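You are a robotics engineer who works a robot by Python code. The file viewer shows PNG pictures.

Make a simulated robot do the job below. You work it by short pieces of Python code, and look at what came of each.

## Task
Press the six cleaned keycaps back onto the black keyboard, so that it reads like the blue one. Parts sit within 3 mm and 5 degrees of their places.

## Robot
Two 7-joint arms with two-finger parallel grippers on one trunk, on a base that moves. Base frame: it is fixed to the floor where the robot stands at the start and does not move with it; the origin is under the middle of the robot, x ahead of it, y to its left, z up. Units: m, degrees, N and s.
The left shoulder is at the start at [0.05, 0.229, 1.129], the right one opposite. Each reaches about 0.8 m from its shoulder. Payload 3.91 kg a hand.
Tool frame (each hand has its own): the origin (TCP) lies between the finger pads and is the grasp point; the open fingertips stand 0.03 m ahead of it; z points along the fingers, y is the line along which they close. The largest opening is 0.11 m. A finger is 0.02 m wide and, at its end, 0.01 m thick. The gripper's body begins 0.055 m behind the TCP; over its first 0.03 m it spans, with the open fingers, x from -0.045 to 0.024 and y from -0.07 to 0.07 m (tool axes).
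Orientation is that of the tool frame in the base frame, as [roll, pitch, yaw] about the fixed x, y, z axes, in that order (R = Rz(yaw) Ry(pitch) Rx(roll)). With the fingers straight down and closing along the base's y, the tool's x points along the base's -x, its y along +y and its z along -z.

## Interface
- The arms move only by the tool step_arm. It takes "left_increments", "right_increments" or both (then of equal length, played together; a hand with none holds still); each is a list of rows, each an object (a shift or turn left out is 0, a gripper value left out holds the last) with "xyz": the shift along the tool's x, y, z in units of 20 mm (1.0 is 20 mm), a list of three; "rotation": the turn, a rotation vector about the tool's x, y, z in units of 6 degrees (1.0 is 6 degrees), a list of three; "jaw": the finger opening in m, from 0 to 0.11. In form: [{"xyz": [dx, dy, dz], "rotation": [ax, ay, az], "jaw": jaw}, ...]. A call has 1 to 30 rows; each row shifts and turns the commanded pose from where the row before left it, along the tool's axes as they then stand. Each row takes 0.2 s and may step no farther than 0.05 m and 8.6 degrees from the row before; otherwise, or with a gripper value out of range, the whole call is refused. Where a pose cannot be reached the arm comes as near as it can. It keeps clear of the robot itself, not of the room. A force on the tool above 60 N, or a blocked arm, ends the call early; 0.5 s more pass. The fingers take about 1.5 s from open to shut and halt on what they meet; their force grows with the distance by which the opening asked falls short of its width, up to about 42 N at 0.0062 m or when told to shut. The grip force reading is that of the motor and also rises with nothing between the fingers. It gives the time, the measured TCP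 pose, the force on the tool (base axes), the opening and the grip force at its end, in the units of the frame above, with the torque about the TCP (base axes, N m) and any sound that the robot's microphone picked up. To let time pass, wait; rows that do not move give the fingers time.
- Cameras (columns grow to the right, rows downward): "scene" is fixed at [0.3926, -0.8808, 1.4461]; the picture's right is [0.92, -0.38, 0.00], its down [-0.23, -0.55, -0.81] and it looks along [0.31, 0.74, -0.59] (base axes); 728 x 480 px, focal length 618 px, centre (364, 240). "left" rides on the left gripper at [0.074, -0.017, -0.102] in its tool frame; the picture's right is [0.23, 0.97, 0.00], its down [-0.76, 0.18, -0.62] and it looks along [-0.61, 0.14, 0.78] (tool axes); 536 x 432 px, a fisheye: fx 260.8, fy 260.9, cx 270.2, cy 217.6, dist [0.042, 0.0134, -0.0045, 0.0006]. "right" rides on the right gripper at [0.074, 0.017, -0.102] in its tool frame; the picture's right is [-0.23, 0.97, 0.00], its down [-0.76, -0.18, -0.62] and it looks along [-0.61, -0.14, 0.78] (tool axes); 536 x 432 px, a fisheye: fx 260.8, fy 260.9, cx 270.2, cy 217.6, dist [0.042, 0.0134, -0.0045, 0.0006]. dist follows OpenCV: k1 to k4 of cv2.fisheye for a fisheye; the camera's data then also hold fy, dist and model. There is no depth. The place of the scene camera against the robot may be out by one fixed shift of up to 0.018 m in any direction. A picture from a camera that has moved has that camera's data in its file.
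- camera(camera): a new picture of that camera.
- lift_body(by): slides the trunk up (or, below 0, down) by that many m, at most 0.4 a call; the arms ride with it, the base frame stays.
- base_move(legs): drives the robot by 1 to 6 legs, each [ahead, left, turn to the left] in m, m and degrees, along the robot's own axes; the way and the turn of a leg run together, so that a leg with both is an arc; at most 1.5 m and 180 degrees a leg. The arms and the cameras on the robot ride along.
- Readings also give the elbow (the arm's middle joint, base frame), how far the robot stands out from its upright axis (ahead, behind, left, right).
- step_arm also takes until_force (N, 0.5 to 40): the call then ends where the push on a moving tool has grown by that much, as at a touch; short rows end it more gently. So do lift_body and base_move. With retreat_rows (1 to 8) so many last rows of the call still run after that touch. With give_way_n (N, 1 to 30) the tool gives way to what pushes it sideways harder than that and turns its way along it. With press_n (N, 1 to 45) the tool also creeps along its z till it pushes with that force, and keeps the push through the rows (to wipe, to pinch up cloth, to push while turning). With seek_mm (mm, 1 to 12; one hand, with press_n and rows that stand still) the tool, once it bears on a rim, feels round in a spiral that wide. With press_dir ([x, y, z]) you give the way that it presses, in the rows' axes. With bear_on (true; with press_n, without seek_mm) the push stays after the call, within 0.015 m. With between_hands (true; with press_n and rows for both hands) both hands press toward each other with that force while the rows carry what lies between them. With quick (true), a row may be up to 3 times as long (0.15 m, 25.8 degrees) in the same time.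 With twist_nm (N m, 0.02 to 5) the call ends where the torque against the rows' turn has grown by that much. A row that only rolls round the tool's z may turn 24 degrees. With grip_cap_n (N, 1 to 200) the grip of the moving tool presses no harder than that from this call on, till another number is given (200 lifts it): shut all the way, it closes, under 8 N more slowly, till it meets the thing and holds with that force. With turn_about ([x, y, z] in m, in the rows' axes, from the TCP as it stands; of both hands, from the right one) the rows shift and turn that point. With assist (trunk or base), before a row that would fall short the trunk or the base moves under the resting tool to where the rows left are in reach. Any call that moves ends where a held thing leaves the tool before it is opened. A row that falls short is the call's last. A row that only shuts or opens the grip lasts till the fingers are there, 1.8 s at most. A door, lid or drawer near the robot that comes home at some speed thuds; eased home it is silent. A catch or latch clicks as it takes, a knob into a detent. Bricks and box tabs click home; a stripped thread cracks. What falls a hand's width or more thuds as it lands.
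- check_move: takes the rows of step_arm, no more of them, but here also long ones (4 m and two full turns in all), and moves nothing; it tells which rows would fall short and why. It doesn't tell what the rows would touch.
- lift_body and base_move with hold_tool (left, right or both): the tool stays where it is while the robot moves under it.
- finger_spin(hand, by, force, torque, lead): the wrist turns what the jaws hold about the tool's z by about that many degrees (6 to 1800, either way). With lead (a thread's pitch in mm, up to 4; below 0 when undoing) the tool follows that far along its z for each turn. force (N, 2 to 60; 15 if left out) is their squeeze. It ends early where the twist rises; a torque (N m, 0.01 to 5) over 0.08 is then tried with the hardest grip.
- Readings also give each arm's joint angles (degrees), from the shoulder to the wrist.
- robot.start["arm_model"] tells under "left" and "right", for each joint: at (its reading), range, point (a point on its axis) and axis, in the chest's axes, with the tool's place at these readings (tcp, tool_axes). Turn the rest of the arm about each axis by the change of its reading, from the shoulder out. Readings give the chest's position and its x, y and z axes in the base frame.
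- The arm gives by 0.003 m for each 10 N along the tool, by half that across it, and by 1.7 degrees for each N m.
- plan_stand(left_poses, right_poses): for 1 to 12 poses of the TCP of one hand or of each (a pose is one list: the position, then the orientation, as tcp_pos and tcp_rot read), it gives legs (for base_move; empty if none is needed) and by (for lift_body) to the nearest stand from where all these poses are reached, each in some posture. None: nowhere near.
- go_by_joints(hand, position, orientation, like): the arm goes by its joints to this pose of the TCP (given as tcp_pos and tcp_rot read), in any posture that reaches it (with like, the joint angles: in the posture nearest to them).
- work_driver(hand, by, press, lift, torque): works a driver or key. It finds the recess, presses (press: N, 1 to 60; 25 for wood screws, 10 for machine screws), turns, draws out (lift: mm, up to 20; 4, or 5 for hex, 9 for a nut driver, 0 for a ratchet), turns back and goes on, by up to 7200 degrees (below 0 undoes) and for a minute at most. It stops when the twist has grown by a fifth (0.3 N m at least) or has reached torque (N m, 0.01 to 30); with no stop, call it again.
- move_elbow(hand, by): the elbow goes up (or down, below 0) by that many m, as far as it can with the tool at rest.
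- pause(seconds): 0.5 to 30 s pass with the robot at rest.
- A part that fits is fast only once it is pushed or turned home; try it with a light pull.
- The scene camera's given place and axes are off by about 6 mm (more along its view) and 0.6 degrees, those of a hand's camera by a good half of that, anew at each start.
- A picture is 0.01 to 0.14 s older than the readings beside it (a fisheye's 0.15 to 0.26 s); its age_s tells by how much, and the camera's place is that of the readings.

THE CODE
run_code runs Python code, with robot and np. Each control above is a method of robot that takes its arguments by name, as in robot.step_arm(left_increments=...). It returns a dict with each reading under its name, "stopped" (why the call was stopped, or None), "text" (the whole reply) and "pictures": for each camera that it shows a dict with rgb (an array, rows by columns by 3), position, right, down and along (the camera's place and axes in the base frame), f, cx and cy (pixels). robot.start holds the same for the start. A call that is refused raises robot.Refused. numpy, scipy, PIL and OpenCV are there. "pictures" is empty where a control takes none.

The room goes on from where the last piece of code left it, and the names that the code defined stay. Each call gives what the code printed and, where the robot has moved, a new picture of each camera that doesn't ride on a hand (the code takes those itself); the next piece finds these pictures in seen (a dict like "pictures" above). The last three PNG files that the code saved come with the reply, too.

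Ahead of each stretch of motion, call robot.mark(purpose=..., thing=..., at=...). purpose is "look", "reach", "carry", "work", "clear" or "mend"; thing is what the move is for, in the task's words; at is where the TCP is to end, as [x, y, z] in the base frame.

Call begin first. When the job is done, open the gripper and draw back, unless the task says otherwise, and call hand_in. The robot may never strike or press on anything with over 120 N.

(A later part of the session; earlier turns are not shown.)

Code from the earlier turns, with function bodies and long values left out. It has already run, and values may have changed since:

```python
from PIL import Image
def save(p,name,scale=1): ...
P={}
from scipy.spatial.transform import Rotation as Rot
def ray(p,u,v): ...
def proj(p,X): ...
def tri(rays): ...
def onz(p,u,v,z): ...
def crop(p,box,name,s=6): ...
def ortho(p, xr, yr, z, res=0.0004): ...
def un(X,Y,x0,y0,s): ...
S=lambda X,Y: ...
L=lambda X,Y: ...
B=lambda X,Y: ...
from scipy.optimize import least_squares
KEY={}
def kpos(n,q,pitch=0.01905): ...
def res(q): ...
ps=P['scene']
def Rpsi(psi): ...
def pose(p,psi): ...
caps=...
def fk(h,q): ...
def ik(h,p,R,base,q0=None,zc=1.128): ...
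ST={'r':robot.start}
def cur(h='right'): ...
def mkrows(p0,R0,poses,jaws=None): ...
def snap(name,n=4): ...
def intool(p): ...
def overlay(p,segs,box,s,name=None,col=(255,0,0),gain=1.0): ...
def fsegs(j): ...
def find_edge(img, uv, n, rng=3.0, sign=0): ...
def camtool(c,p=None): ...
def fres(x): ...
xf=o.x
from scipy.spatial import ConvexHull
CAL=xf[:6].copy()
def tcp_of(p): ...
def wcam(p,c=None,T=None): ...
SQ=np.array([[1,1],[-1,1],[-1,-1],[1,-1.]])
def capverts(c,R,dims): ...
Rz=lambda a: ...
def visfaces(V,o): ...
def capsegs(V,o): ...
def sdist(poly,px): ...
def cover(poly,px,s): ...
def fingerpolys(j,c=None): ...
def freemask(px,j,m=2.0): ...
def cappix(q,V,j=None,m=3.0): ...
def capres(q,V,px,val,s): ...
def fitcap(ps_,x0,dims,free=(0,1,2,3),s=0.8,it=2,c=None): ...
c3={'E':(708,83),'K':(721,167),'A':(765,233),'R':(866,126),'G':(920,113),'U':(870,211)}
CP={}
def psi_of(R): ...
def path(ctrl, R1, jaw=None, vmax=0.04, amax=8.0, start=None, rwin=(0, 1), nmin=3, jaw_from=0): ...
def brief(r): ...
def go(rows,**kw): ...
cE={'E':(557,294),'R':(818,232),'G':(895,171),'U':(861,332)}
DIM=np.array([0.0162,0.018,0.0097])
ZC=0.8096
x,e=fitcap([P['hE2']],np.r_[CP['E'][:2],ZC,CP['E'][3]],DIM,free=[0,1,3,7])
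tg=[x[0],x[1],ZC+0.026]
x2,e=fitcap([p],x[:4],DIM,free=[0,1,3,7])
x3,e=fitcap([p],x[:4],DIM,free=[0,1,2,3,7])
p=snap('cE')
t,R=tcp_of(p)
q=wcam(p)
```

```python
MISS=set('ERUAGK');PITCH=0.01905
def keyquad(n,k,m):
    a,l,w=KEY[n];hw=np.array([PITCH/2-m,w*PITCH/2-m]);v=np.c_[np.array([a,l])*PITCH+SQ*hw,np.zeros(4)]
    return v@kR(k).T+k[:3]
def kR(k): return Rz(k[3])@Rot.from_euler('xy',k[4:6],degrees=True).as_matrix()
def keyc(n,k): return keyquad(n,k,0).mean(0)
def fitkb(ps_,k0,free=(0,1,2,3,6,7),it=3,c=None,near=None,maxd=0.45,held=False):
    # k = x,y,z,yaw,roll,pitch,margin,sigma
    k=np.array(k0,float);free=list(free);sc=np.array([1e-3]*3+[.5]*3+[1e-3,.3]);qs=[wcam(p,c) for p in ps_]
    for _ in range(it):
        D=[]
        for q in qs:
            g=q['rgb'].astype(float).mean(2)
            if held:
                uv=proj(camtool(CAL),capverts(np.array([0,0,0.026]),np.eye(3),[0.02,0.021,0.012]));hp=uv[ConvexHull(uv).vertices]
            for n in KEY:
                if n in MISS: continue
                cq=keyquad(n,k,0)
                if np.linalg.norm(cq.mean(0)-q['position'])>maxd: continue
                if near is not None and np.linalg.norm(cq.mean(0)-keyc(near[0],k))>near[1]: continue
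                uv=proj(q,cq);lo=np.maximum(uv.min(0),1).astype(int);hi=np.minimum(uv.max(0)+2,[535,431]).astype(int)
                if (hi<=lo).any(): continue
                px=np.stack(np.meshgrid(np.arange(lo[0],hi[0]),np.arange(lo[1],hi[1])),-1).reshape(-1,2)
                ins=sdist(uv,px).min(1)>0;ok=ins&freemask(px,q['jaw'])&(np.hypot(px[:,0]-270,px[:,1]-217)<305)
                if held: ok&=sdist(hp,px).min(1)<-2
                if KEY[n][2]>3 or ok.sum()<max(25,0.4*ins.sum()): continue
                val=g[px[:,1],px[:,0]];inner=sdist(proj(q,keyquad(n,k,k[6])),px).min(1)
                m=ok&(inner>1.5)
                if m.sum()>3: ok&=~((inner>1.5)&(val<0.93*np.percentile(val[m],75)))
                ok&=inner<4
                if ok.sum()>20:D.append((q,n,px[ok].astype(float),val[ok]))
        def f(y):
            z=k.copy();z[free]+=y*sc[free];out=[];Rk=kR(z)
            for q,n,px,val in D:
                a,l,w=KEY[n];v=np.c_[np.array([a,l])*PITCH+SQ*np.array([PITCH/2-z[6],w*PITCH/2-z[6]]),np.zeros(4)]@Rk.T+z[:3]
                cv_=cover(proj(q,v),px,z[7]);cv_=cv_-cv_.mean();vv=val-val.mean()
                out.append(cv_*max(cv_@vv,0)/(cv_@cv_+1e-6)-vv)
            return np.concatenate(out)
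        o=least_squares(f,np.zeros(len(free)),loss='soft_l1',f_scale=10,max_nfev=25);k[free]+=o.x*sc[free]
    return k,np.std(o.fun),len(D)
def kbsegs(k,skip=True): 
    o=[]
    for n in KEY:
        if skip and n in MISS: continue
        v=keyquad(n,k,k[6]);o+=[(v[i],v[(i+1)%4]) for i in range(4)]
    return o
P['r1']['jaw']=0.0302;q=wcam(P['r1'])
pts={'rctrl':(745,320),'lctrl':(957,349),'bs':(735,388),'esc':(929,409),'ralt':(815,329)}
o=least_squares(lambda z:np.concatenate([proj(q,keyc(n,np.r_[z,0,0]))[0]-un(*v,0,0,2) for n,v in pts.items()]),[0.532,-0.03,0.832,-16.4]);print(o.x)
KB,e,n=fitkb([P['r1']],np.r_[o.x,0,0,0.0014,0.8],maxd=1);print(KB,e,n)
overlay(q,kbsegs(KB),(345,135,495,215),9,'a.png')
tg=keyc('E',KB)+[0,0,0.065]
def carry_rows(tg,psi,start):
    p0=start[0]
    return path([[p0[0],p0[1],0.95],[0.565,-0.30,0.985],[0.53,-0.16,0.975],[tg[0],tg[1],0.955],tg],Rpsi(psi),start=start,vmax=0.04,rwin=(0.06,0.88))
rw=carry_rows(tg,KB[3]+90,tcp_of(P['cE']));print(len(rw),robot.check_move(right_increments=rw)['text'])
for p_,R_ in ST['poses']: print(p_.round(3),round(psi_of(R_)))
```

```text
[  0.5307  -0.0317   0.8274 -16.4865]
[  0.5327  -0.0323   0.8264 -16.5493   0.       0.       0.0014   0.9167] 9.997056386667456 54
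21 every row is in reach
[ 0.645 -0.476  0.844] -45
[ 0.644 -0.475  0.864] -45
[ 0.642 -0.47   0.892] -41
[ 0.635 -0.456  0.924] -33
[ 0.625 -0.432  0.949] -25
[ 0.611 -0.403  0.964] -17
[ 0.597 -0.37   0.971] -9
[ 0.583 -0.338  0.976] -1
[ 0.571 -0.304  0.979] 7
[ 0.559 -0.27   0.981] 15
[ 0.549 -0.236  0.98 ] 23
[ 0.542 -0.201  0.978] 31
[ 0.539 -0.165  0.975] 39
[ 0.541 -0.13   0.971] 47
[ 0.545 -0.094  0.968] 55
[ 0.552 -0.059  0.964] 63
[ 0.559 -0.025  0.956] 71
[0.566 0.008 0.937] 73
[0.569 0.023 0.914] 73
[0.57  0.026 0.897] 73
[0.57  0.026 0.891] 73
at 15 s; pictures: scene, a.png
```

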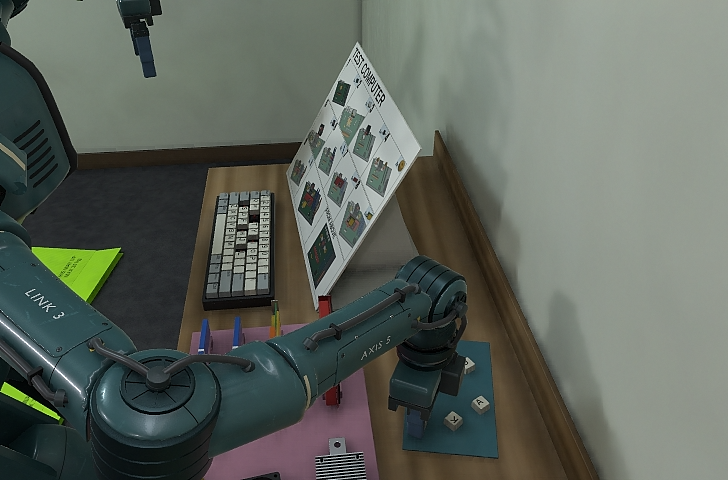

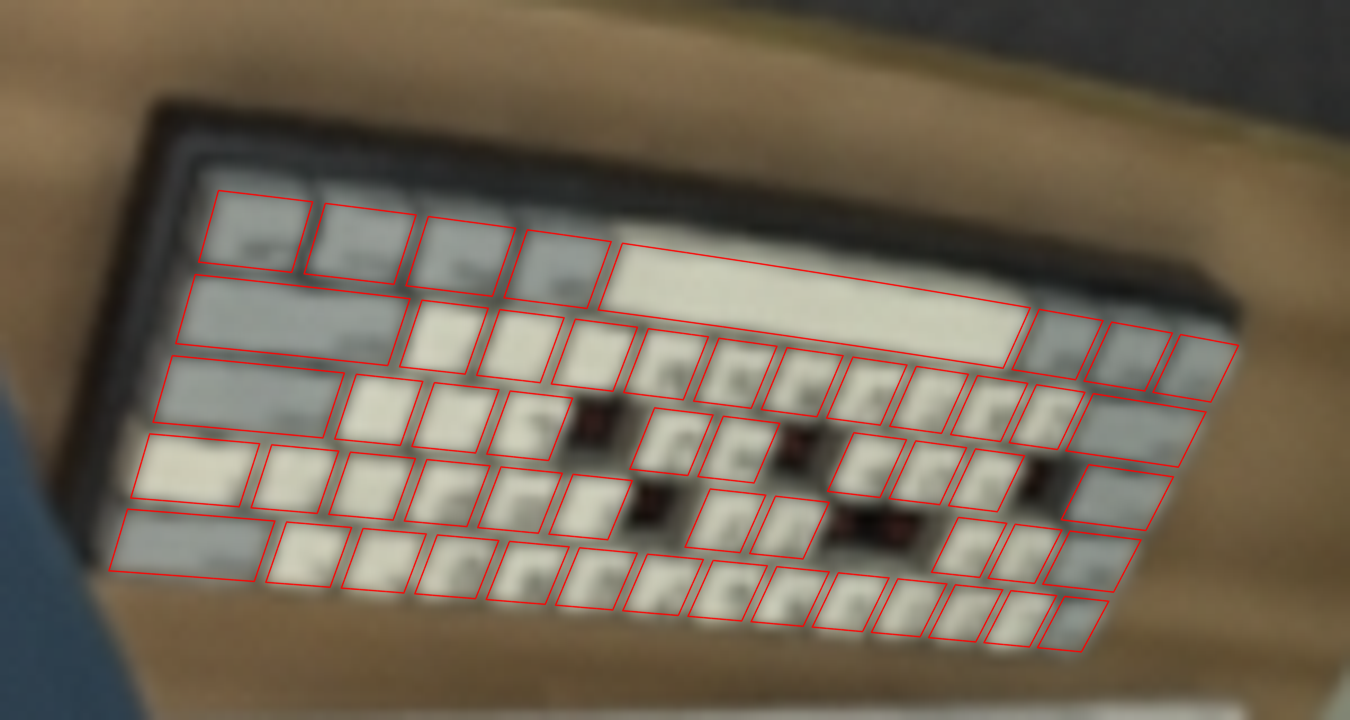

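```python
robot.mark(purpose='carry',thing='keycap E',at=tg.tolist())
go(rw)
p=snap('kE');t,R=tcp_of(p);print(t,Rot.from_matrix(R).as_euler('xyz',degrees=True));save(p,'a.png',2)
q=wcam(p);overlay(q,kbsegs(KB),(130,20,430,260),4,'b.png');
```

```text
{'time_s': 16.4, 'stopped': 'stopped in row 3 (right hand): the held thing left the tool; the commanded pose is now the measured one', 'right_tcp_pos': [0.6418, -0.4703, 0.8857], 'right_tcp_rot': [179.8, 0.2, 138.8], 'right_ft_force': [0.1, 0.3, -0.1], 'right_torque': [0.0, -0.02, 0.0], 'right_grip_width': 0.0002, 'right_grasp_force': 0.4, 'right_joint angles': [74.7, 64.3, -78.7, 89.6, 83.2, -87.1, 66.3], 'right_elbow': [0.3613, -0.5799, 1.0921]}
   right joints allow a turn about the tool's z of: [100.0, -230.0]
   stopped in row 3 (right hand): the held thing left the tool; the commanded pose is now the measured one
[ 0.641  -0.47    0.8872] [179.813    0.18   138.7021]
at 16 s; pictures: scene, a.png, b.png
```

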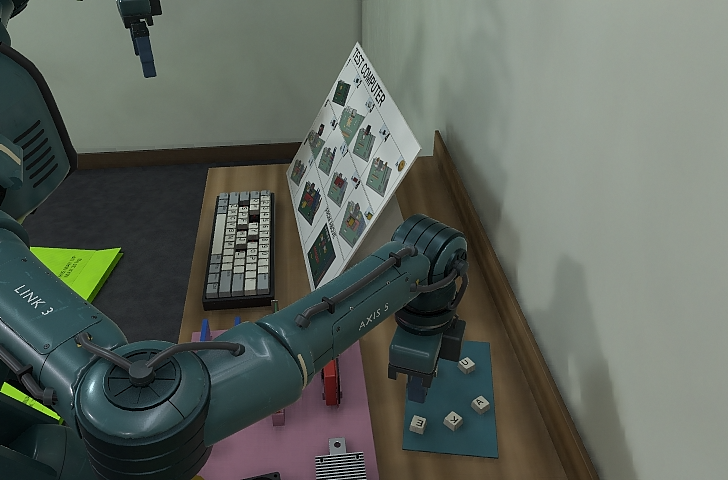

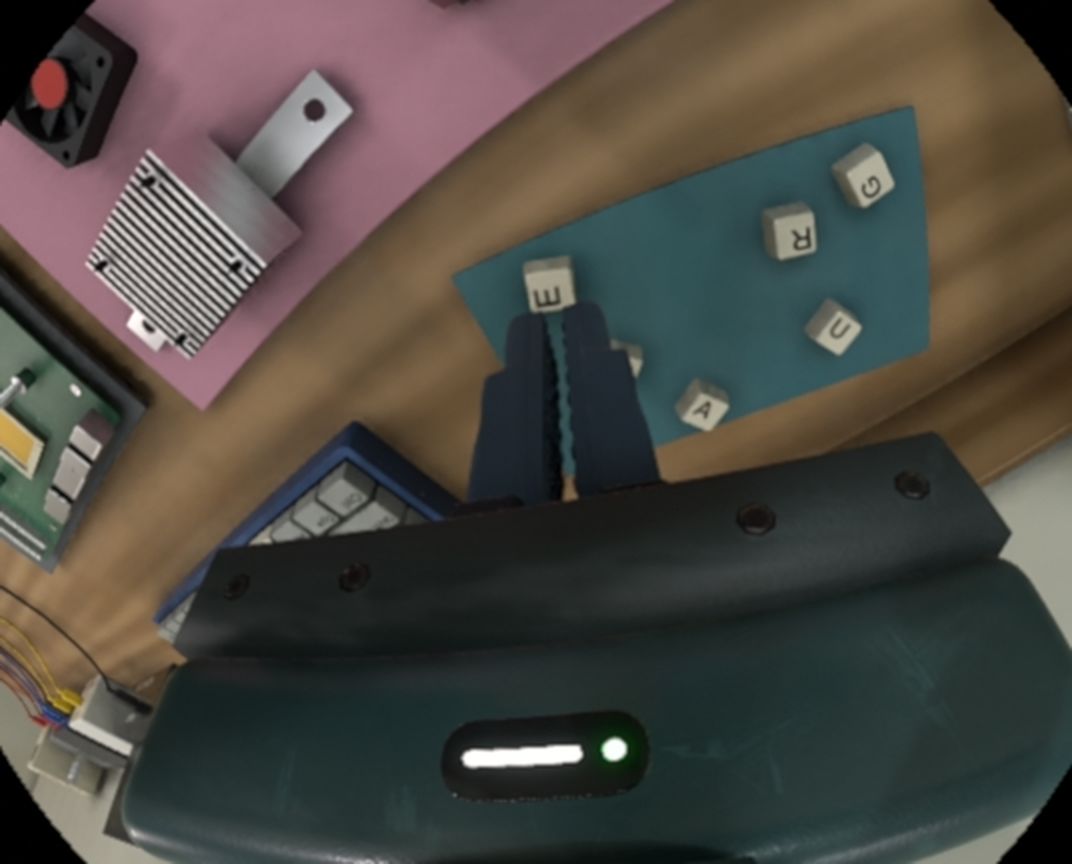

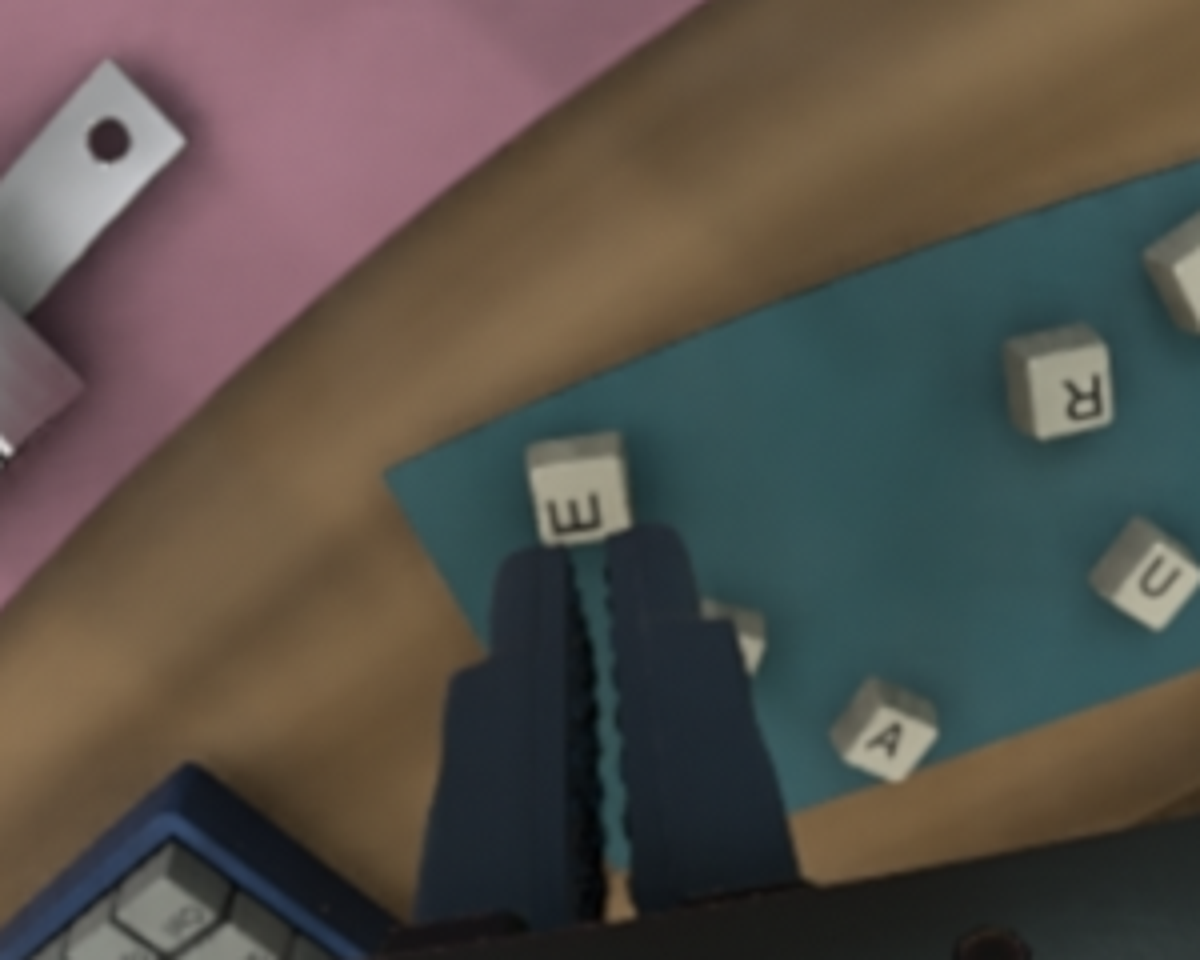

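```python
SC={'slip':seen['scene']}
p=snap('sE');t,R=tcp_of(p);print(t,Rot.from_matrix(R).as_euler('xyz',degrees=True))
for k in ['R','G','U']:
    for vs in (['r3','gE'],['hE2','gE'],['r3','sE'],['r3','hE2','gE','sE']):
        x,e2=fitcap([P[v] for v in vs],CP[k][:4],DIM,free=range(8),it=2);print(k,vs,x,round(e2,1))
x,e=fitcap([p],np.r_[CP['E'][:2],ZC,CP['E'][3]],DIM,free=[0,1,3,7]);print(x,e)
overlay(camtool(CAL,p),fsegs(0.0002+2*xf[7]),(220,110,350,260),7,'a.png',gain=2.0)
t,R=tcp_of(p)
overlay(SC['slip'],[(t+R@np.array(a),t+R@np.array(b)) for a,b in fsegs(0.0016)]+capsegs(capverts(x[:3],Rz(x[3]),DIM),ps['position']),(385,360,470,450),11,'b.png',gain=1.5);
```

```text
[ 0.641  -0.47    0.8872] [179.813    0.18   138.7021]
R ['r3', 'gE'] [  0.7016  -0.4033   0.8109 -35.5548   0.0161   0.0172   0.0098   0.9503] 8.2
R ['hE2', 'gE'] [  0.7067  -0.402    0.8042 -35.2529   0.0168   0.0182   0.0101   1.2246] 10.2
R ['r3', 'sE'] [  0.7021  -0.4012   0.8083 -35.9185   0.0162   0.0192   0.0082   0.9239] 8.0
R ['r3', 'hE2', 'gE', 'sE'] [  0.7026  -0.4024   0.8096 -35.603    0.0159   0.0171   0.0093   1.1913] 12.4
G ['r3', 'gE'] [   0.7087   -0.3673    0.8106 -101.662     0.0162    0.0173    0.0096    0.9499] 7.5
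G ['hE2', 'gE'] [   0.7136   -0.3643    0.8043 -101.5034    0.0169    0.0182    0.0099    1.1721] 9.4
G ['r3', 'sE'] [   0.71     -0.364     0.8065 -101.7045    0.0167    0.018     0.0103    0.884 ] 6.8
G ['r3', 'hE2', 'gE', 'sE'] [   0.7102   -0.3654    0.8085 -101.2718    0.0163    0.0174    0.0095    1.2262] 13.2
U ['r3', 'gE'] [  0.7504  -0.4168   0.8105 100.7483   0.0163   0.018    0.0095   0.9383] 6.8
U ['hE2', 'gE'] [  0.7542  -0.4162   0.8071 100.2297   0.0166   0.0189   0.0091   1.1838] 10.1
U ['r3', 'sE'] [  0.7519  -0.4151   0.8078 100.3914   0.0165   0.0182   0.0098   0.8644] 5.8
U ['r3', 'hE2', 'gE', 'sE'] [  0.7513  -0.4157   0.8095 100.544    0.0161   0.0177   0.0092   1.0985] 10.8
[   0.6426   -0.4759    0.8096 -135.1097    0.0162    0.018     0.0097    0.8185] 4.427697237807165
at 16 s; pictures: a.png, b.png
```

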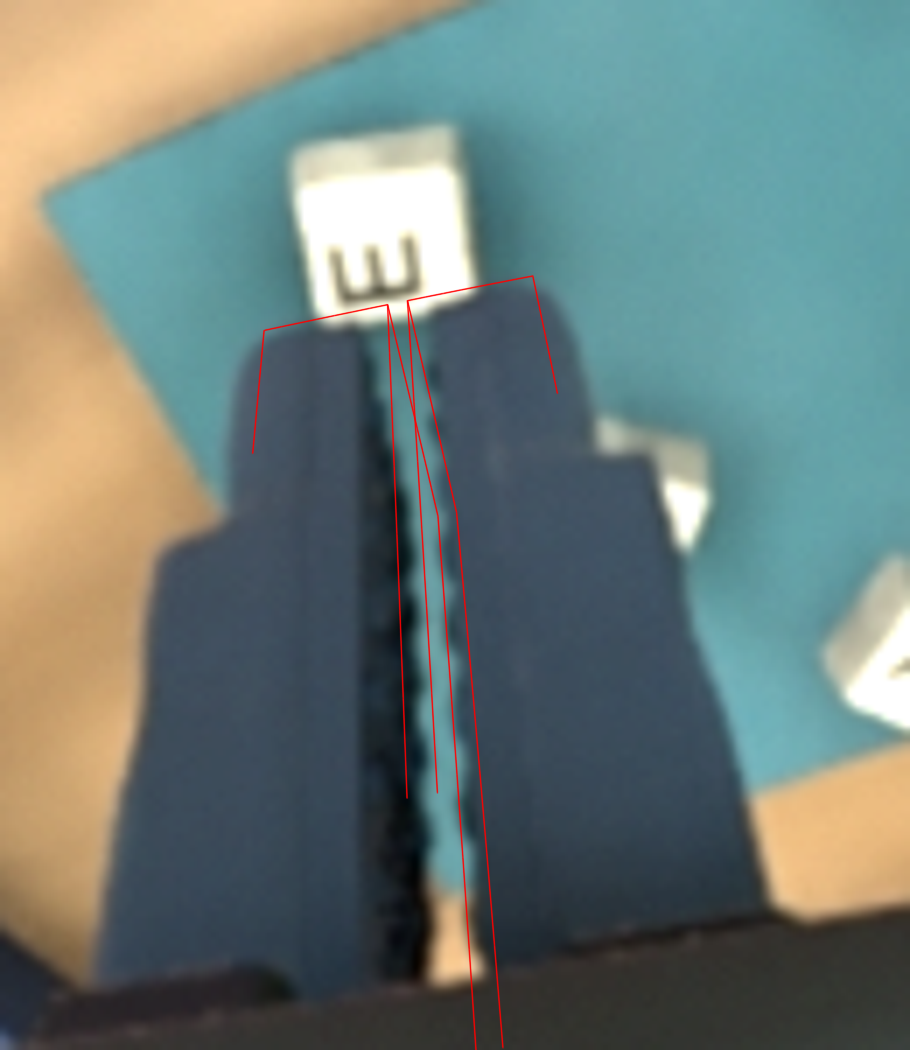

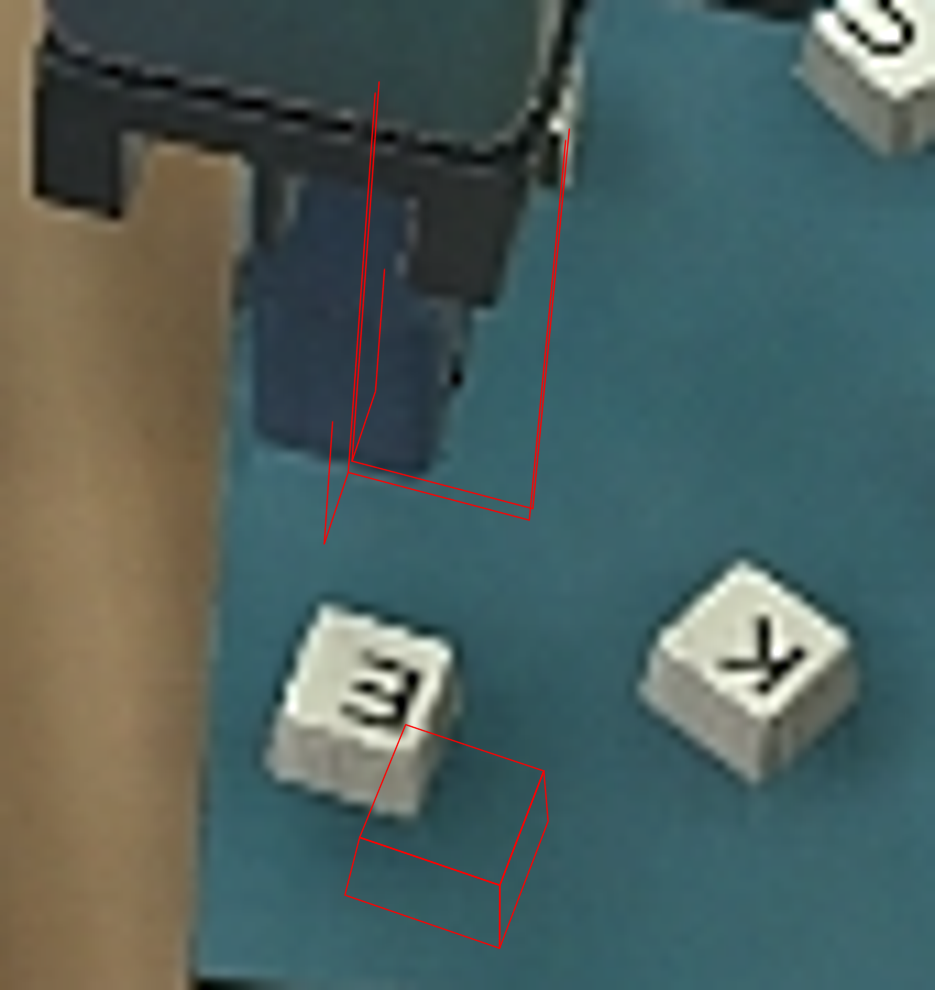

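```python
def settle(name,s=0.6,scene=True):
    r=robot.pause(seconds=s);ST['r']=r;p=snap(name);t,R=tcp_of(p)
    if scene:
        a=[robot.camera(camera='scene')['pictures']['scene'] for _ in range(3)];d=dict(a[0]);d['rgb']=np.mean([x['rgb'] for x in a],0).round().astype(np.uint8);SC[name]=d
    print(name,'cam-tcp',t,Rot.from_matrix(R).as_euler('xyz',degrees=True).round(2),'read',r['right_tcp_pos'],r['right_tcp_rot'],r['right_grip_width'],r.get('right_mean force'),r['right_ft_force']);return p
p=settle('sE',1.0);t,R=tcp_of(p)
for k in ['R','G','U','E']:
    x,e=fitcap([p],np.r_[CP[k][:2],ZC,CP[k][3]],DIM,free=[0,1,3,4,5,6,7]);print(k,x,e)
    if k!='E':
        x2,e2=fitcap([P[v] for v in ['r3','sE']],CP[k][:4],DIM,free=range(8),it=2);print('   ',x2,round(e2,1))
overlay(camtool(CAL,p),fsegs(0.0002+2*xf[7]),(220,110,350,260),7,'a.png',gain=2.0)
a=overlay(SC['sE'],[],(385,360,470,450),9,gain=1.5);b=overlay(ps,[],(385,360,470,450),9,gain=1.5);Image.fromarray(np.hstack([a,b])).save('b.png')
```

```text
sE cam-tcp [ 0.6409 -0.47    0.8872] [179.81   0.17 138.65] read [0.6417, -0.4702, 0.8857] [179.8, 0.2, 138.7] 0.0002 [-0.19, -0.04, 0.09] [-0.7, 0.3, -0.3]
R [  0.7012  -0.4022   0.8096 -35.7648   0.0163   0.0179   0.0101   0.7817] 4.453501456012063
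    [  0.7013  -0.4021   0.8097 -36.0241   0.0162   0.0192   0.0079   0.9545] 9.3
G [   0.708    -0.3657    0.8096 -101.4312    0.0164    0.0177    0.01      0.8629] 5.198421644483023
    [   0.709    -0.3652    0.8082 -101.3709    0.0165    0.0179    0.0102    0.9486] 8.1
U [  0.7502  -0.4158   0.8096 100.2446   0.0164   0.0182   0.0096   0.856 ] 4.5022271720877916
    [  0.7511  -0.4157   0.8089 100.6386   0.0164   0.0181   0.0097   0.8917] 6.5
E [   0.643    -0.4768    0.8096 -133.7169    0.0164    0.0183    0.0096    0.8904] 4.242370980070074
at 17 s; pictures: scene, a.png, b.png
```

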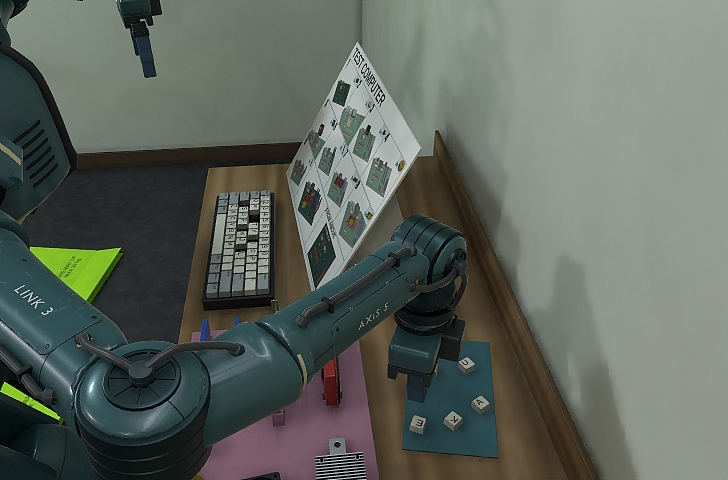

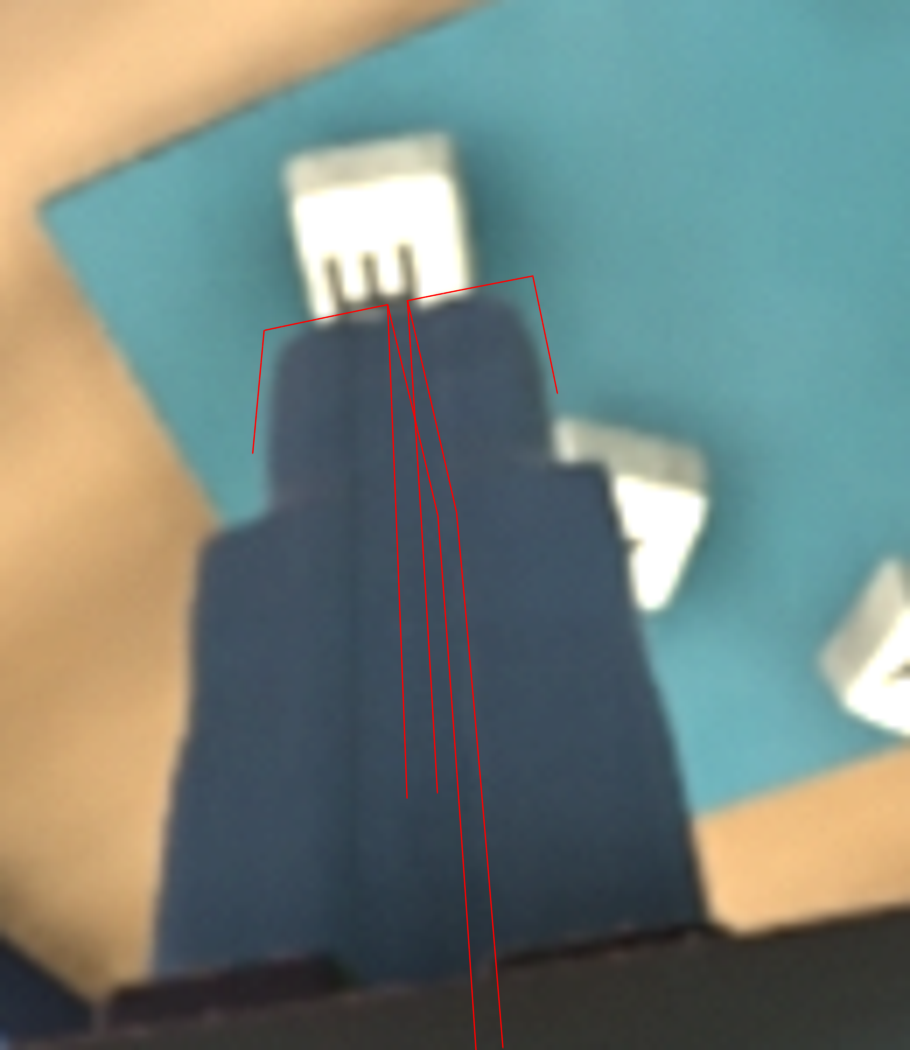

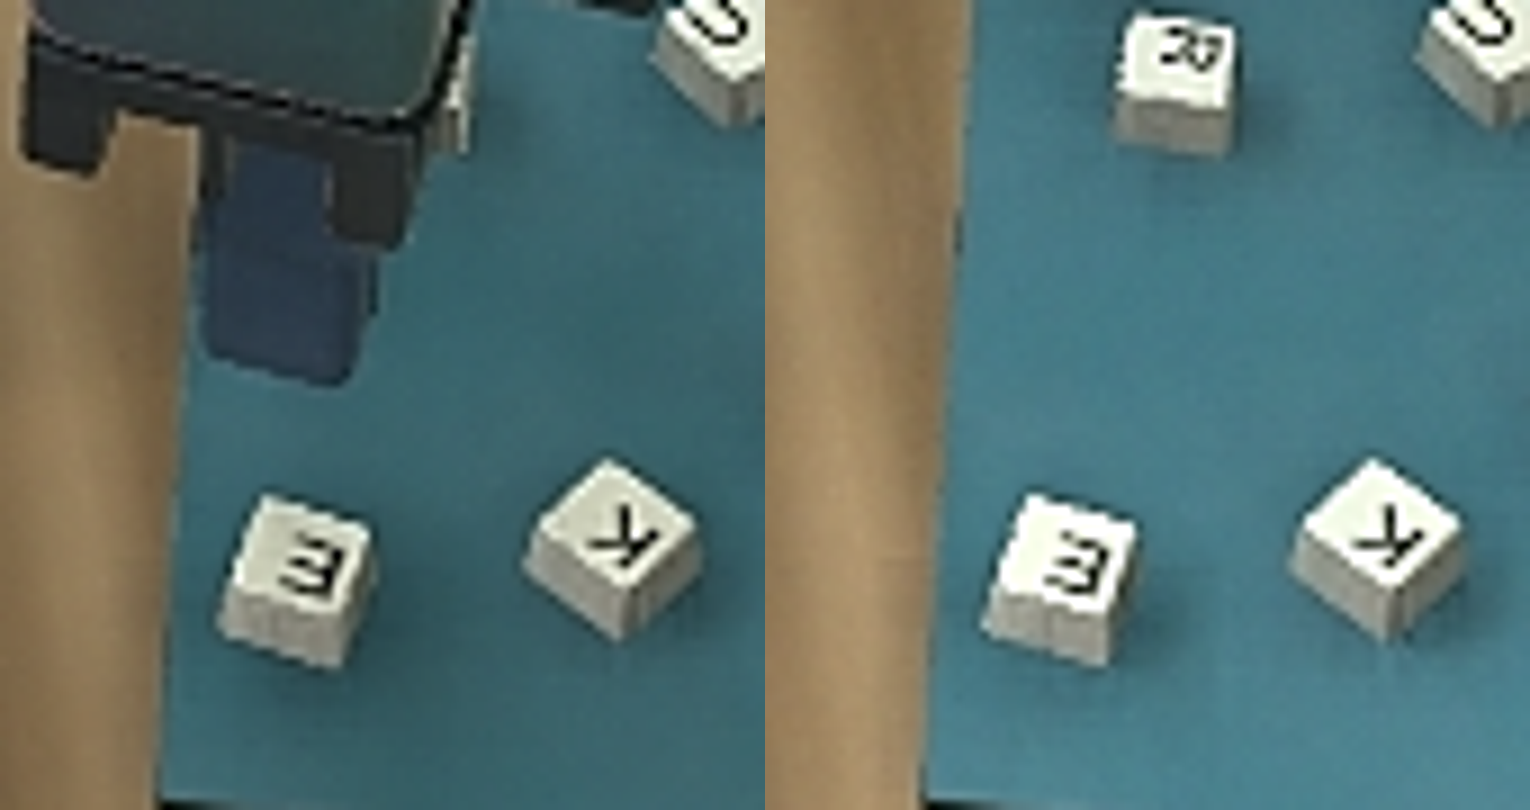

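```python
CP['A']=np.r_[0.7335,-0.4798,ZC,101.4,DIM,.8];CP['K']=np.r_[0.6886,-0.4883,ZC,-158.3,DIM,.8]
OBS=[]
vis={'r2':'RG','r3':'RGUAKE','hE2':'RGUE','gE':'RGU','cE':'RGU','sE':'RGUAE'}
for v,ks in vis.items():
    for k in ks:
        x,e=fitcap([P[v]],np.r_[CP[k][:2],ZC,CP[k][3]],DIM,free=[0,1,3,4,7],it=3)
        OBS.append((v,k+('2' if (k=='E' and v=='sE') else ''),proj(wcam(P[v]),x[:3])[0]))
def fitcap_scene(q,x0):
    x=np.r_[x0,DIM,0.6]
    for _ in range(3):
        d=cappix(q,capverts(x[:3],Rz(x[3]),x[4:7]))
        def f(y): return capres(q,capverts(x[:3]+[y[0]*1e-3,y[1]*1e-3,0],Rz(x[3]+y[2]*3),x[4:7]*0.985),*d,0.5)
        o=least_squares(f,np.zeros(3),loss='soft_l1',f_scale=8);x[:2]+=o.x[:2]*1e-3;x[3]+=o.x[2]*3
    return x
for k,c in caps.items():
    x=fitcap_scene(ps,[c[0],c[1],0.821,c[2]]);OBS.append(('scene',k,proj(ps,x[:3])[0]));print(k,x[:4])
x=fitcap_scene(SC['sE'],[*caps['E'][:2],0.821,-133]);OBS.append(('scene','E2',proj(ps,x[:3])[0]));print(x[:4])
def readpose(p): return p['tcp']
def avgpose(p):
    t1,R1=tcp_of(p);t2,R2=p['tcp'];return (t1+t2)/2,Rot.from_matrix([R1,R2]).mean().as_matrix()
views=list(vis);lm=['R','G','U','A','K','E','E2']
def scam(s):
    q=dict(ps);R=Rot.from_rotvec(s[3:]).as_matrix();q['position']=ps['position']+s[:3]
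    for k in ['right','down','along']:q[k]=R@ps[k]
    return q
def unpack(x):
    f=x[:11];s=x[11:17];z=x[17];L={k:np.r_[x[18+2*i:20+2*i],z] for i,k in enumerate(lm)};o=18+2*len(lm);T={};D={}
    for i,v in enumerate(views):
        d=x[o+6*i:o+6*i+6];t,R=avgpose(P[v]);T[v]=(t+d[:3],Rot.from_rotvec(d[3:]).as_matrix()@R);D[v]=d
    return f,s,L,T,D
def bres(x,usefinger=True):
    f,s,L,T,D=unpack(x);r=[fres(f),s[:3]/0.012,s[3:]/0.01]
    Q={v:wcam(P[v],f[:6],T[v]) for v in views};Q['scene']=scam(s)
    for v,k,uv in OBS: r.append((proj(Q[v],L[k])[0]-uv)/0.25)
    for v in views: r+= [D[v][:3]/0.0005,D[v][3:]/0.0016]
    if usefinger:
        t,R=T['sE'];r.append((proj(Q['scene'],t+R@np.array([0,-0.0085,0.029]))[0]-un(278,372,385,360,9))/[0.3,0.8])
    return np.concatenate(r)
x0=np.r_[xf,np.zeros(6),ZC,np.concatenate([CP[k[0]][:2] for k in lm]),np.zeros(6*len(views))]
for uf in (False,True):
    o=least_squares(bres,x0,x_scale=1e-3,args=(uf,));f,s,L,T,D=unpack(o.x);sd=np.sqrt(np.diag(np.linalg.inv(o.jac.T@o.jac)))
    print('chi2',2*o.cost,len(o.fun)-len(x0),'cal',f[:3]*1e3,np.degrees(f[3:6]),f[6:8]*1e3,'z',o.x[17],sd[17],'scene',s[:3],np.degrees(s[3:]),o.fun[-2:])
    for v in ['gE','cE']:print(v,T[v][1].T@(L['E']-T[v][0]))
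    print(L)
```

```text
R [  0.6925  -0.3917   0.821  -33.2405]
G [   0.6985   -0.356     0.821  -101.6639]
U [  0.7402  -0.4043   0.821  101.6351]
A [  0.7233  -0.4684   0.821  103.5525]
K [   0.6792   -0.4767    0.821  -157.3618]
E [   0.6371   -0.4648    0.821  -131.7429]
[   0.6369   -0.465     0.821  -132.6761]
chi2 31.81397080087487 64 cal [-3.4266 -6.7222 -0.2142] [ 0.0557 -0.542  -0.2564] [9.3182 0.8467] z 0.8118753161931084 0.0011050161703069488 scene [-0.0014 -0.0113  0.0035] [-0.32    0.0513 -0.6778] [-0.3412 -0.1689]
gE [ 0.0002 -0.0004  0.0246]
cE [ 0.0003 -0.0004  0.0247]
{'R': array([ 0.7009, -0.4026,  0.8119]), 'G': array([ 0.7075, -0.3668,  0.8119]), 'U': array([ 0.7493, -0.4161,  0.8119]), 'A': array([ 0.7315, -0.4808,  0.8119]), 'K': array([ 0.6868, -0.4884,  0.8119]), 'E': array([ 0.6441, -0.4758,  0.8119]), 'E2': array([ 0.6436, -0.4762,  0.8119])}
chi2 33.85883161279091 66 cal [-3.0254 -6.648  -0.9996] [ 0.0499 -0.5316 -0.2514] [9.3686 1.0552] z 0.8129792396792762 0.0007908632758204272 scene [-0.0025 -0.009   0.0045] [-0.4274  0.0003 -0.7253] [-0.4655 -0.5624]
gE [ 0.0008 -0.0003  0.0235]
cE [ 0.0009 -0.0004  0.0236]
{'R': array([ 0.7004, -0.4023,  0.813 ]), 'G': array([ 0.707 , -0.3666,  0.813 ]), 'U': array([ 0.7487, -0.4158,  0.813 ]), 'A': array([ 0.731 , -0.4804,  0.813 ]), 'K': array([ 0.6863, -0.488 ,  0.813 ]), 'E': array([ 0.6437, -0.4754,  0.813 ]), 'E2': array([ 0.6432, -0.4758,  0.813 ])}
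at 17 s; pictures: none, as the robot has not moved
```

```python
CAL=f[:6].copy();ZC=0.8126;SCAL=s.copy()
for k in 'RGUAK': CP[k][:3]=L[k]
CP['E'][:3]=L['E2'];CP['E'][3]=-133.7
tg=[0.6434,-0.4759,0.839]
robot.mark(purpose='mend',thing='keycap E',at=[0.6434,-0.4759,0.835])
rw=path([[0.6434,-0.4759,0.865],tg],Rpsi(-43.7),start=avgpose(P['sE']),vmax=0.009,jaw=0.026)
go(rw)
p=settle('gE2');t,R=avgpose(p)
def wc(p): return wcam(p,None,avgpose(p))
x,e=fitcap([p],np.r_[CP['E'][:2],ZC,CP['E'][3]],DIM,free=[0,1,3,7]);t,R=tcp_of(p);print(x,e,R.T@(x[:3]-t))
q=wcam(p);overlay(q,capsegs(capverts(x[:3],Rz(x[3]),DIM),q['position']),(220,120,350,220),9,'a.png',gain=1.8);
```

```text
{'time_s': 19.4, 'stopped': None, 'right_tcp_pos': [0.644, -0.4766, 0.839], 'right_tcp_rot': [179.9, 0.2, 136.4], 'right_ft_force': [0.2, -0.2, 0.8], 'right_torque': [0.01, -0.01, 0.01], 'right_grip_width': 0.0256, 'right_grasp_force': 0.1, 'right_joint angles': [69.6, 62.9, -79.8, 86.1, 81.2, -81.3, 66.7], 'right_elbow': [0.3632, -0.5745, 1.0795]}
   right joints allow a turn about the tool's z of: [100.0, -240.0]
gE2 cam-tcp [ 0.6454 -0.4761  0.8398] [179.9    0.14 136.53] read [0.6441, -0.4765, 0.8391] [179.9, 0.2, 136.4] 0.0256 [0.06, -0.01, -0.34] [0.0, -0.2, -0.2]
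[   0.6452   -0.4758    0.8126 -133.694     0.0162    0.018     0.0097    1.4642] 7.0112228916032215 [0.0004 0.0001 0.0272]
at 20 s; pictures: scene, a.png
```

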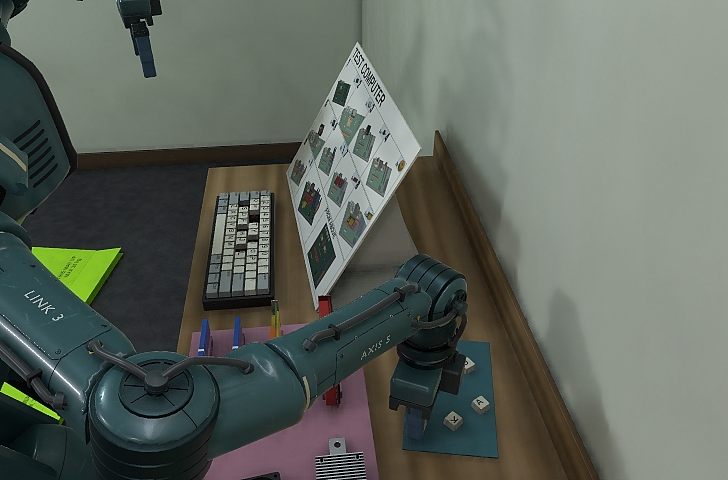

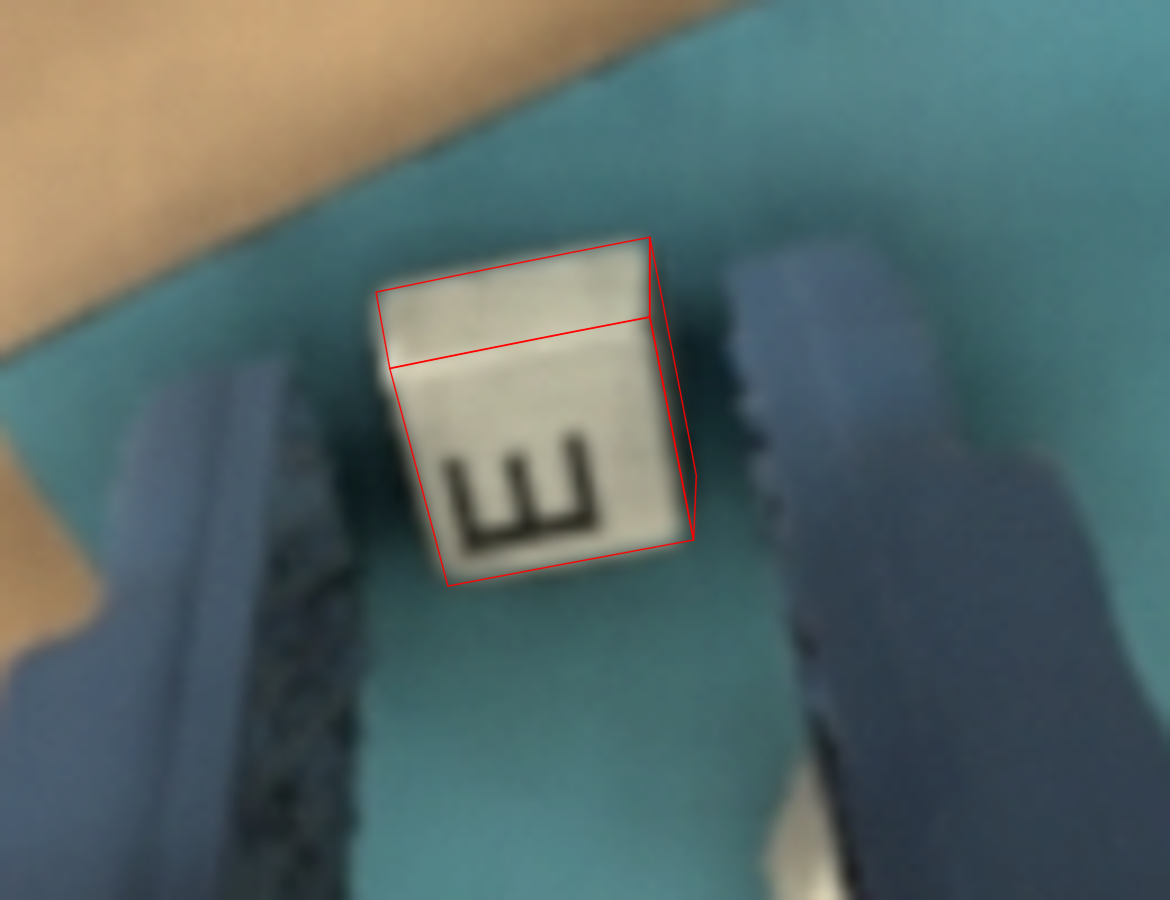

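```python
go([{'xyz':[0,0,0.04]}]*16,until_force=2.5)
p=settle('mE');x,e=fitcap([p],np.r_[CP['E'][:2],ZC,CP['E'][3]],DIM,free=[0,1,3,7]);t,R=tcp_of(p);print(x,e,R.T@(x[:3]-t))
q=wcam(p);overlay(q,capsegs(capverts(x[:3],Rz(x[3]),DIM),q['position']),(220,120,350,220),9,'a.png',gain=1.8);
overlay(SC['mE'],[],(385,380,470,460),10,'b.png',gain=1.5);
```

```text
{'time_s': 22.9, 'stopped': "stopped in row 12 (right hand): the force on the tool changed by as much as was asked; the commanded pose now lies on the row's line, as far along as the tool got", 'right_tcp_pos': [0.6447, -0.476, 0.8329], 'right_tcp_rot': [179.9, 0.2, 136.4], 'right_ft_force': [-0.3, -0.4, -0.2], 'right_torque': [-0.03, -0.01, 0.01], 'right_grip_width': 0.0256, 'right_grasp_force': 0.5, 'right_joint angles': [68.9, 62.5, -79.8, 85.6, 80.9, -80.6, 66.6], 'right_elbow': [0.3629, -0.5748, 1.0727]}
   right joints allow a turn about the tool's z of: [100.0, -240.0]
   stopped in row 12 (right hand): the force on the tool changed by as much as was asked; the commanded pose now lies on the row's line, as far along as the tool got
mE cam-tcp [ 0.6456 -0.4765  0.8327] [-179.96    0.05  136.61] read [0.6447, -0.476, 0.8329] [179.9, 0.2, 136.4] 0.0256 [0.02, -0.12, 0.31] [0.5, 0.7, -0.3]
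[   0.6445   -0.4762    0.8126 -133.7371    0.0162    0.018     0.0097    1.5943] 7.527200177388401 [ 0.001  -0.0005  0.0201]
at 23 s; pictures: scene, a.png, b.png
```

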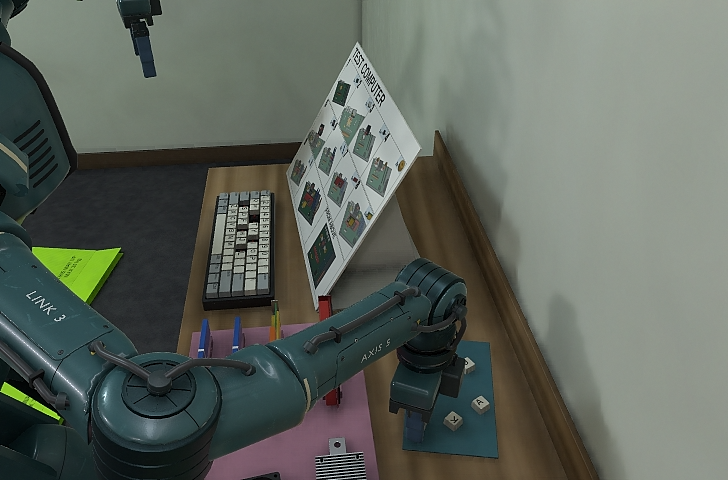

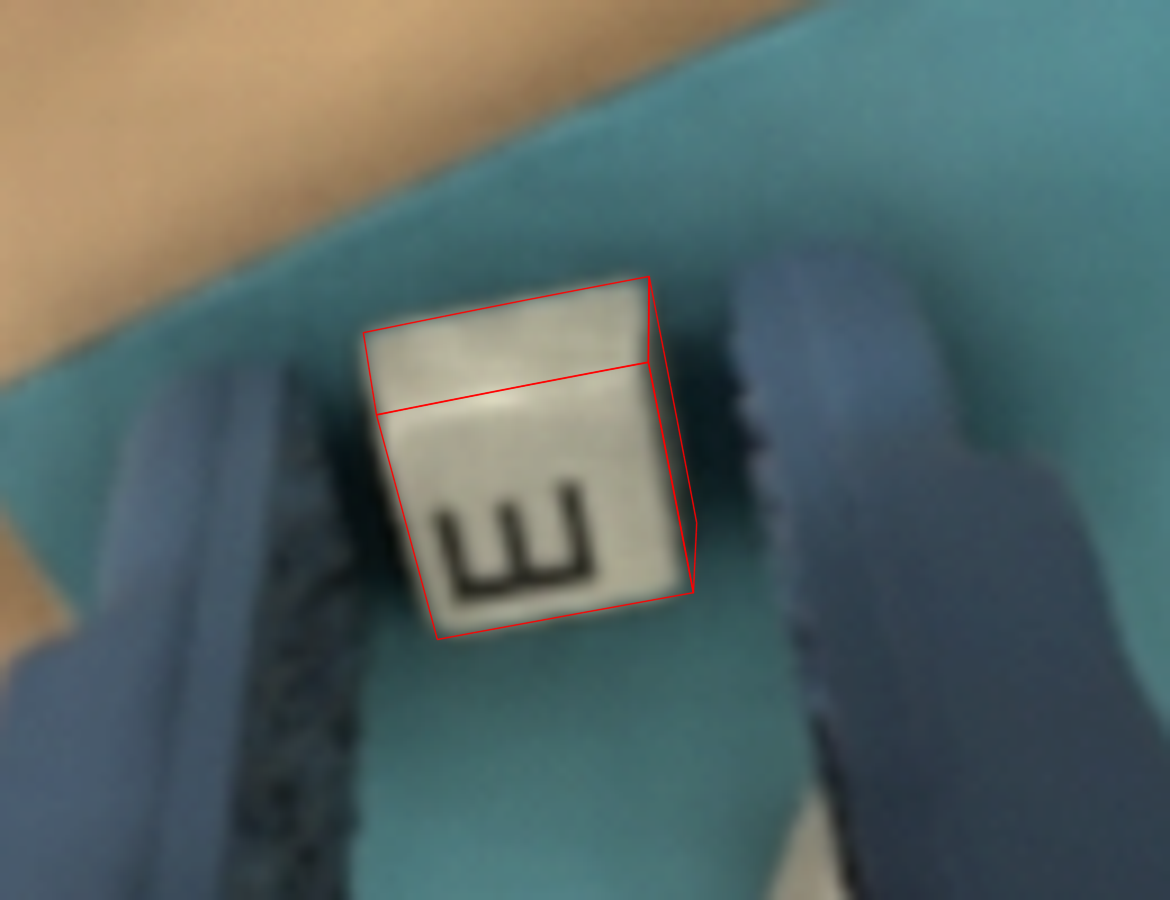

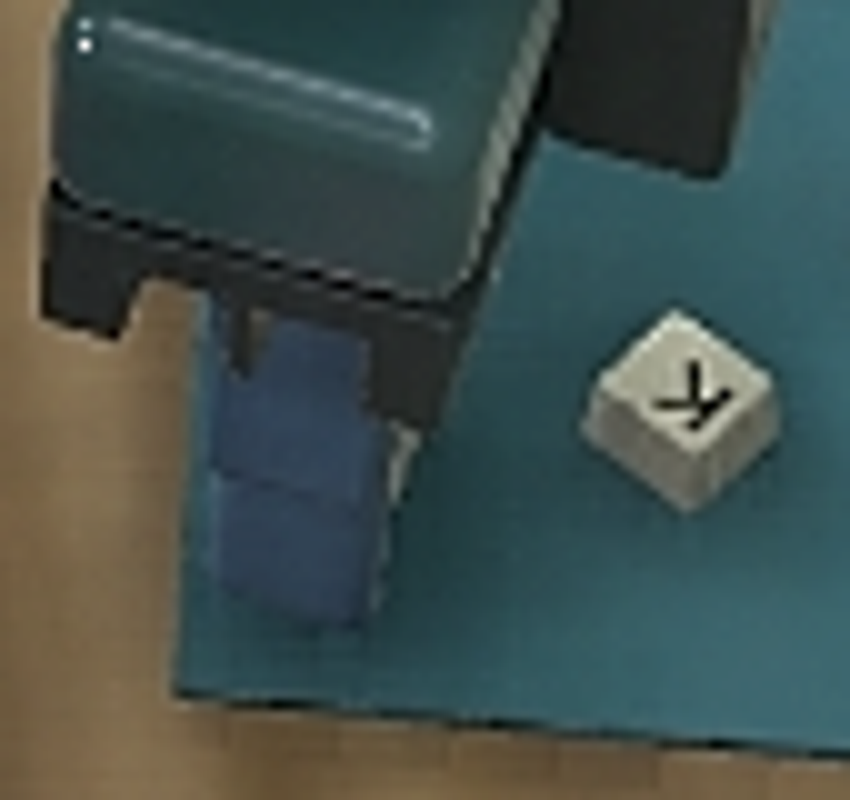

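```python
go([{'xyz':[0.02,-0.01,-0.13]}]*2+[{},{'jaw':0.0}],grip_cap_n=20)
p=settle('cE2');x,e=fitcap([p],np.r_[CP['E'][:2],ZC,CP['E'][3]],DIM,free=[0,1,3,7]);t,R=tcp_of(p);print(x,e,R.T@(x[:3]-t))
q=wcam(p);overlay(q,capsegs(capverts(x[:3],Rz(x[3]),DIM),q['position']),(220,120,350,220),9,'a.png',gain=1.8);
```

```text
{'time_s': 25.2, 'stopped': None, 'right_tcp_pos': [0.6426, -0.4764, 0.8401], 'right_tcp_rot': [179.9, 0.2, 136.4], 'right_ft_force': [-0.8, -0.4, 3.5], 'right_torque': [0.0, -0.02, 0.02], 'right_grip_width': 0.0154, 'right_grasp_force': 19.6, 'right_joint angles': [69.4, 63.0, -79.4, 86.3, 81.1, -81.4, 66.8], 'right_elbow': [0.3603, -0.5766, 1.0778]}
   right_mean force: [-0.34, -0.12, 1.62]
   right joints allow a turn about the tool's z of: [100.0, -240.0]
cE2 cam-tcp [ 0.6443 -0.4767  0.8402] [179.78   0.22 136.56] read [0.6435, -0.4765, 0.8406] [179.9, 0.3, 136.4] 0.0148 [-0.58, -0.73, 4.89] [-1.6, -0.9, 4.7]
[   0.6441   -0.4767    0.8126 -133.2959    0.0162    0.018     0.0097    4.3217] 6.80893914056612 [ 0.0003 -0.0002  0.0276]
at 26 s; pictures: scene, a.png
```

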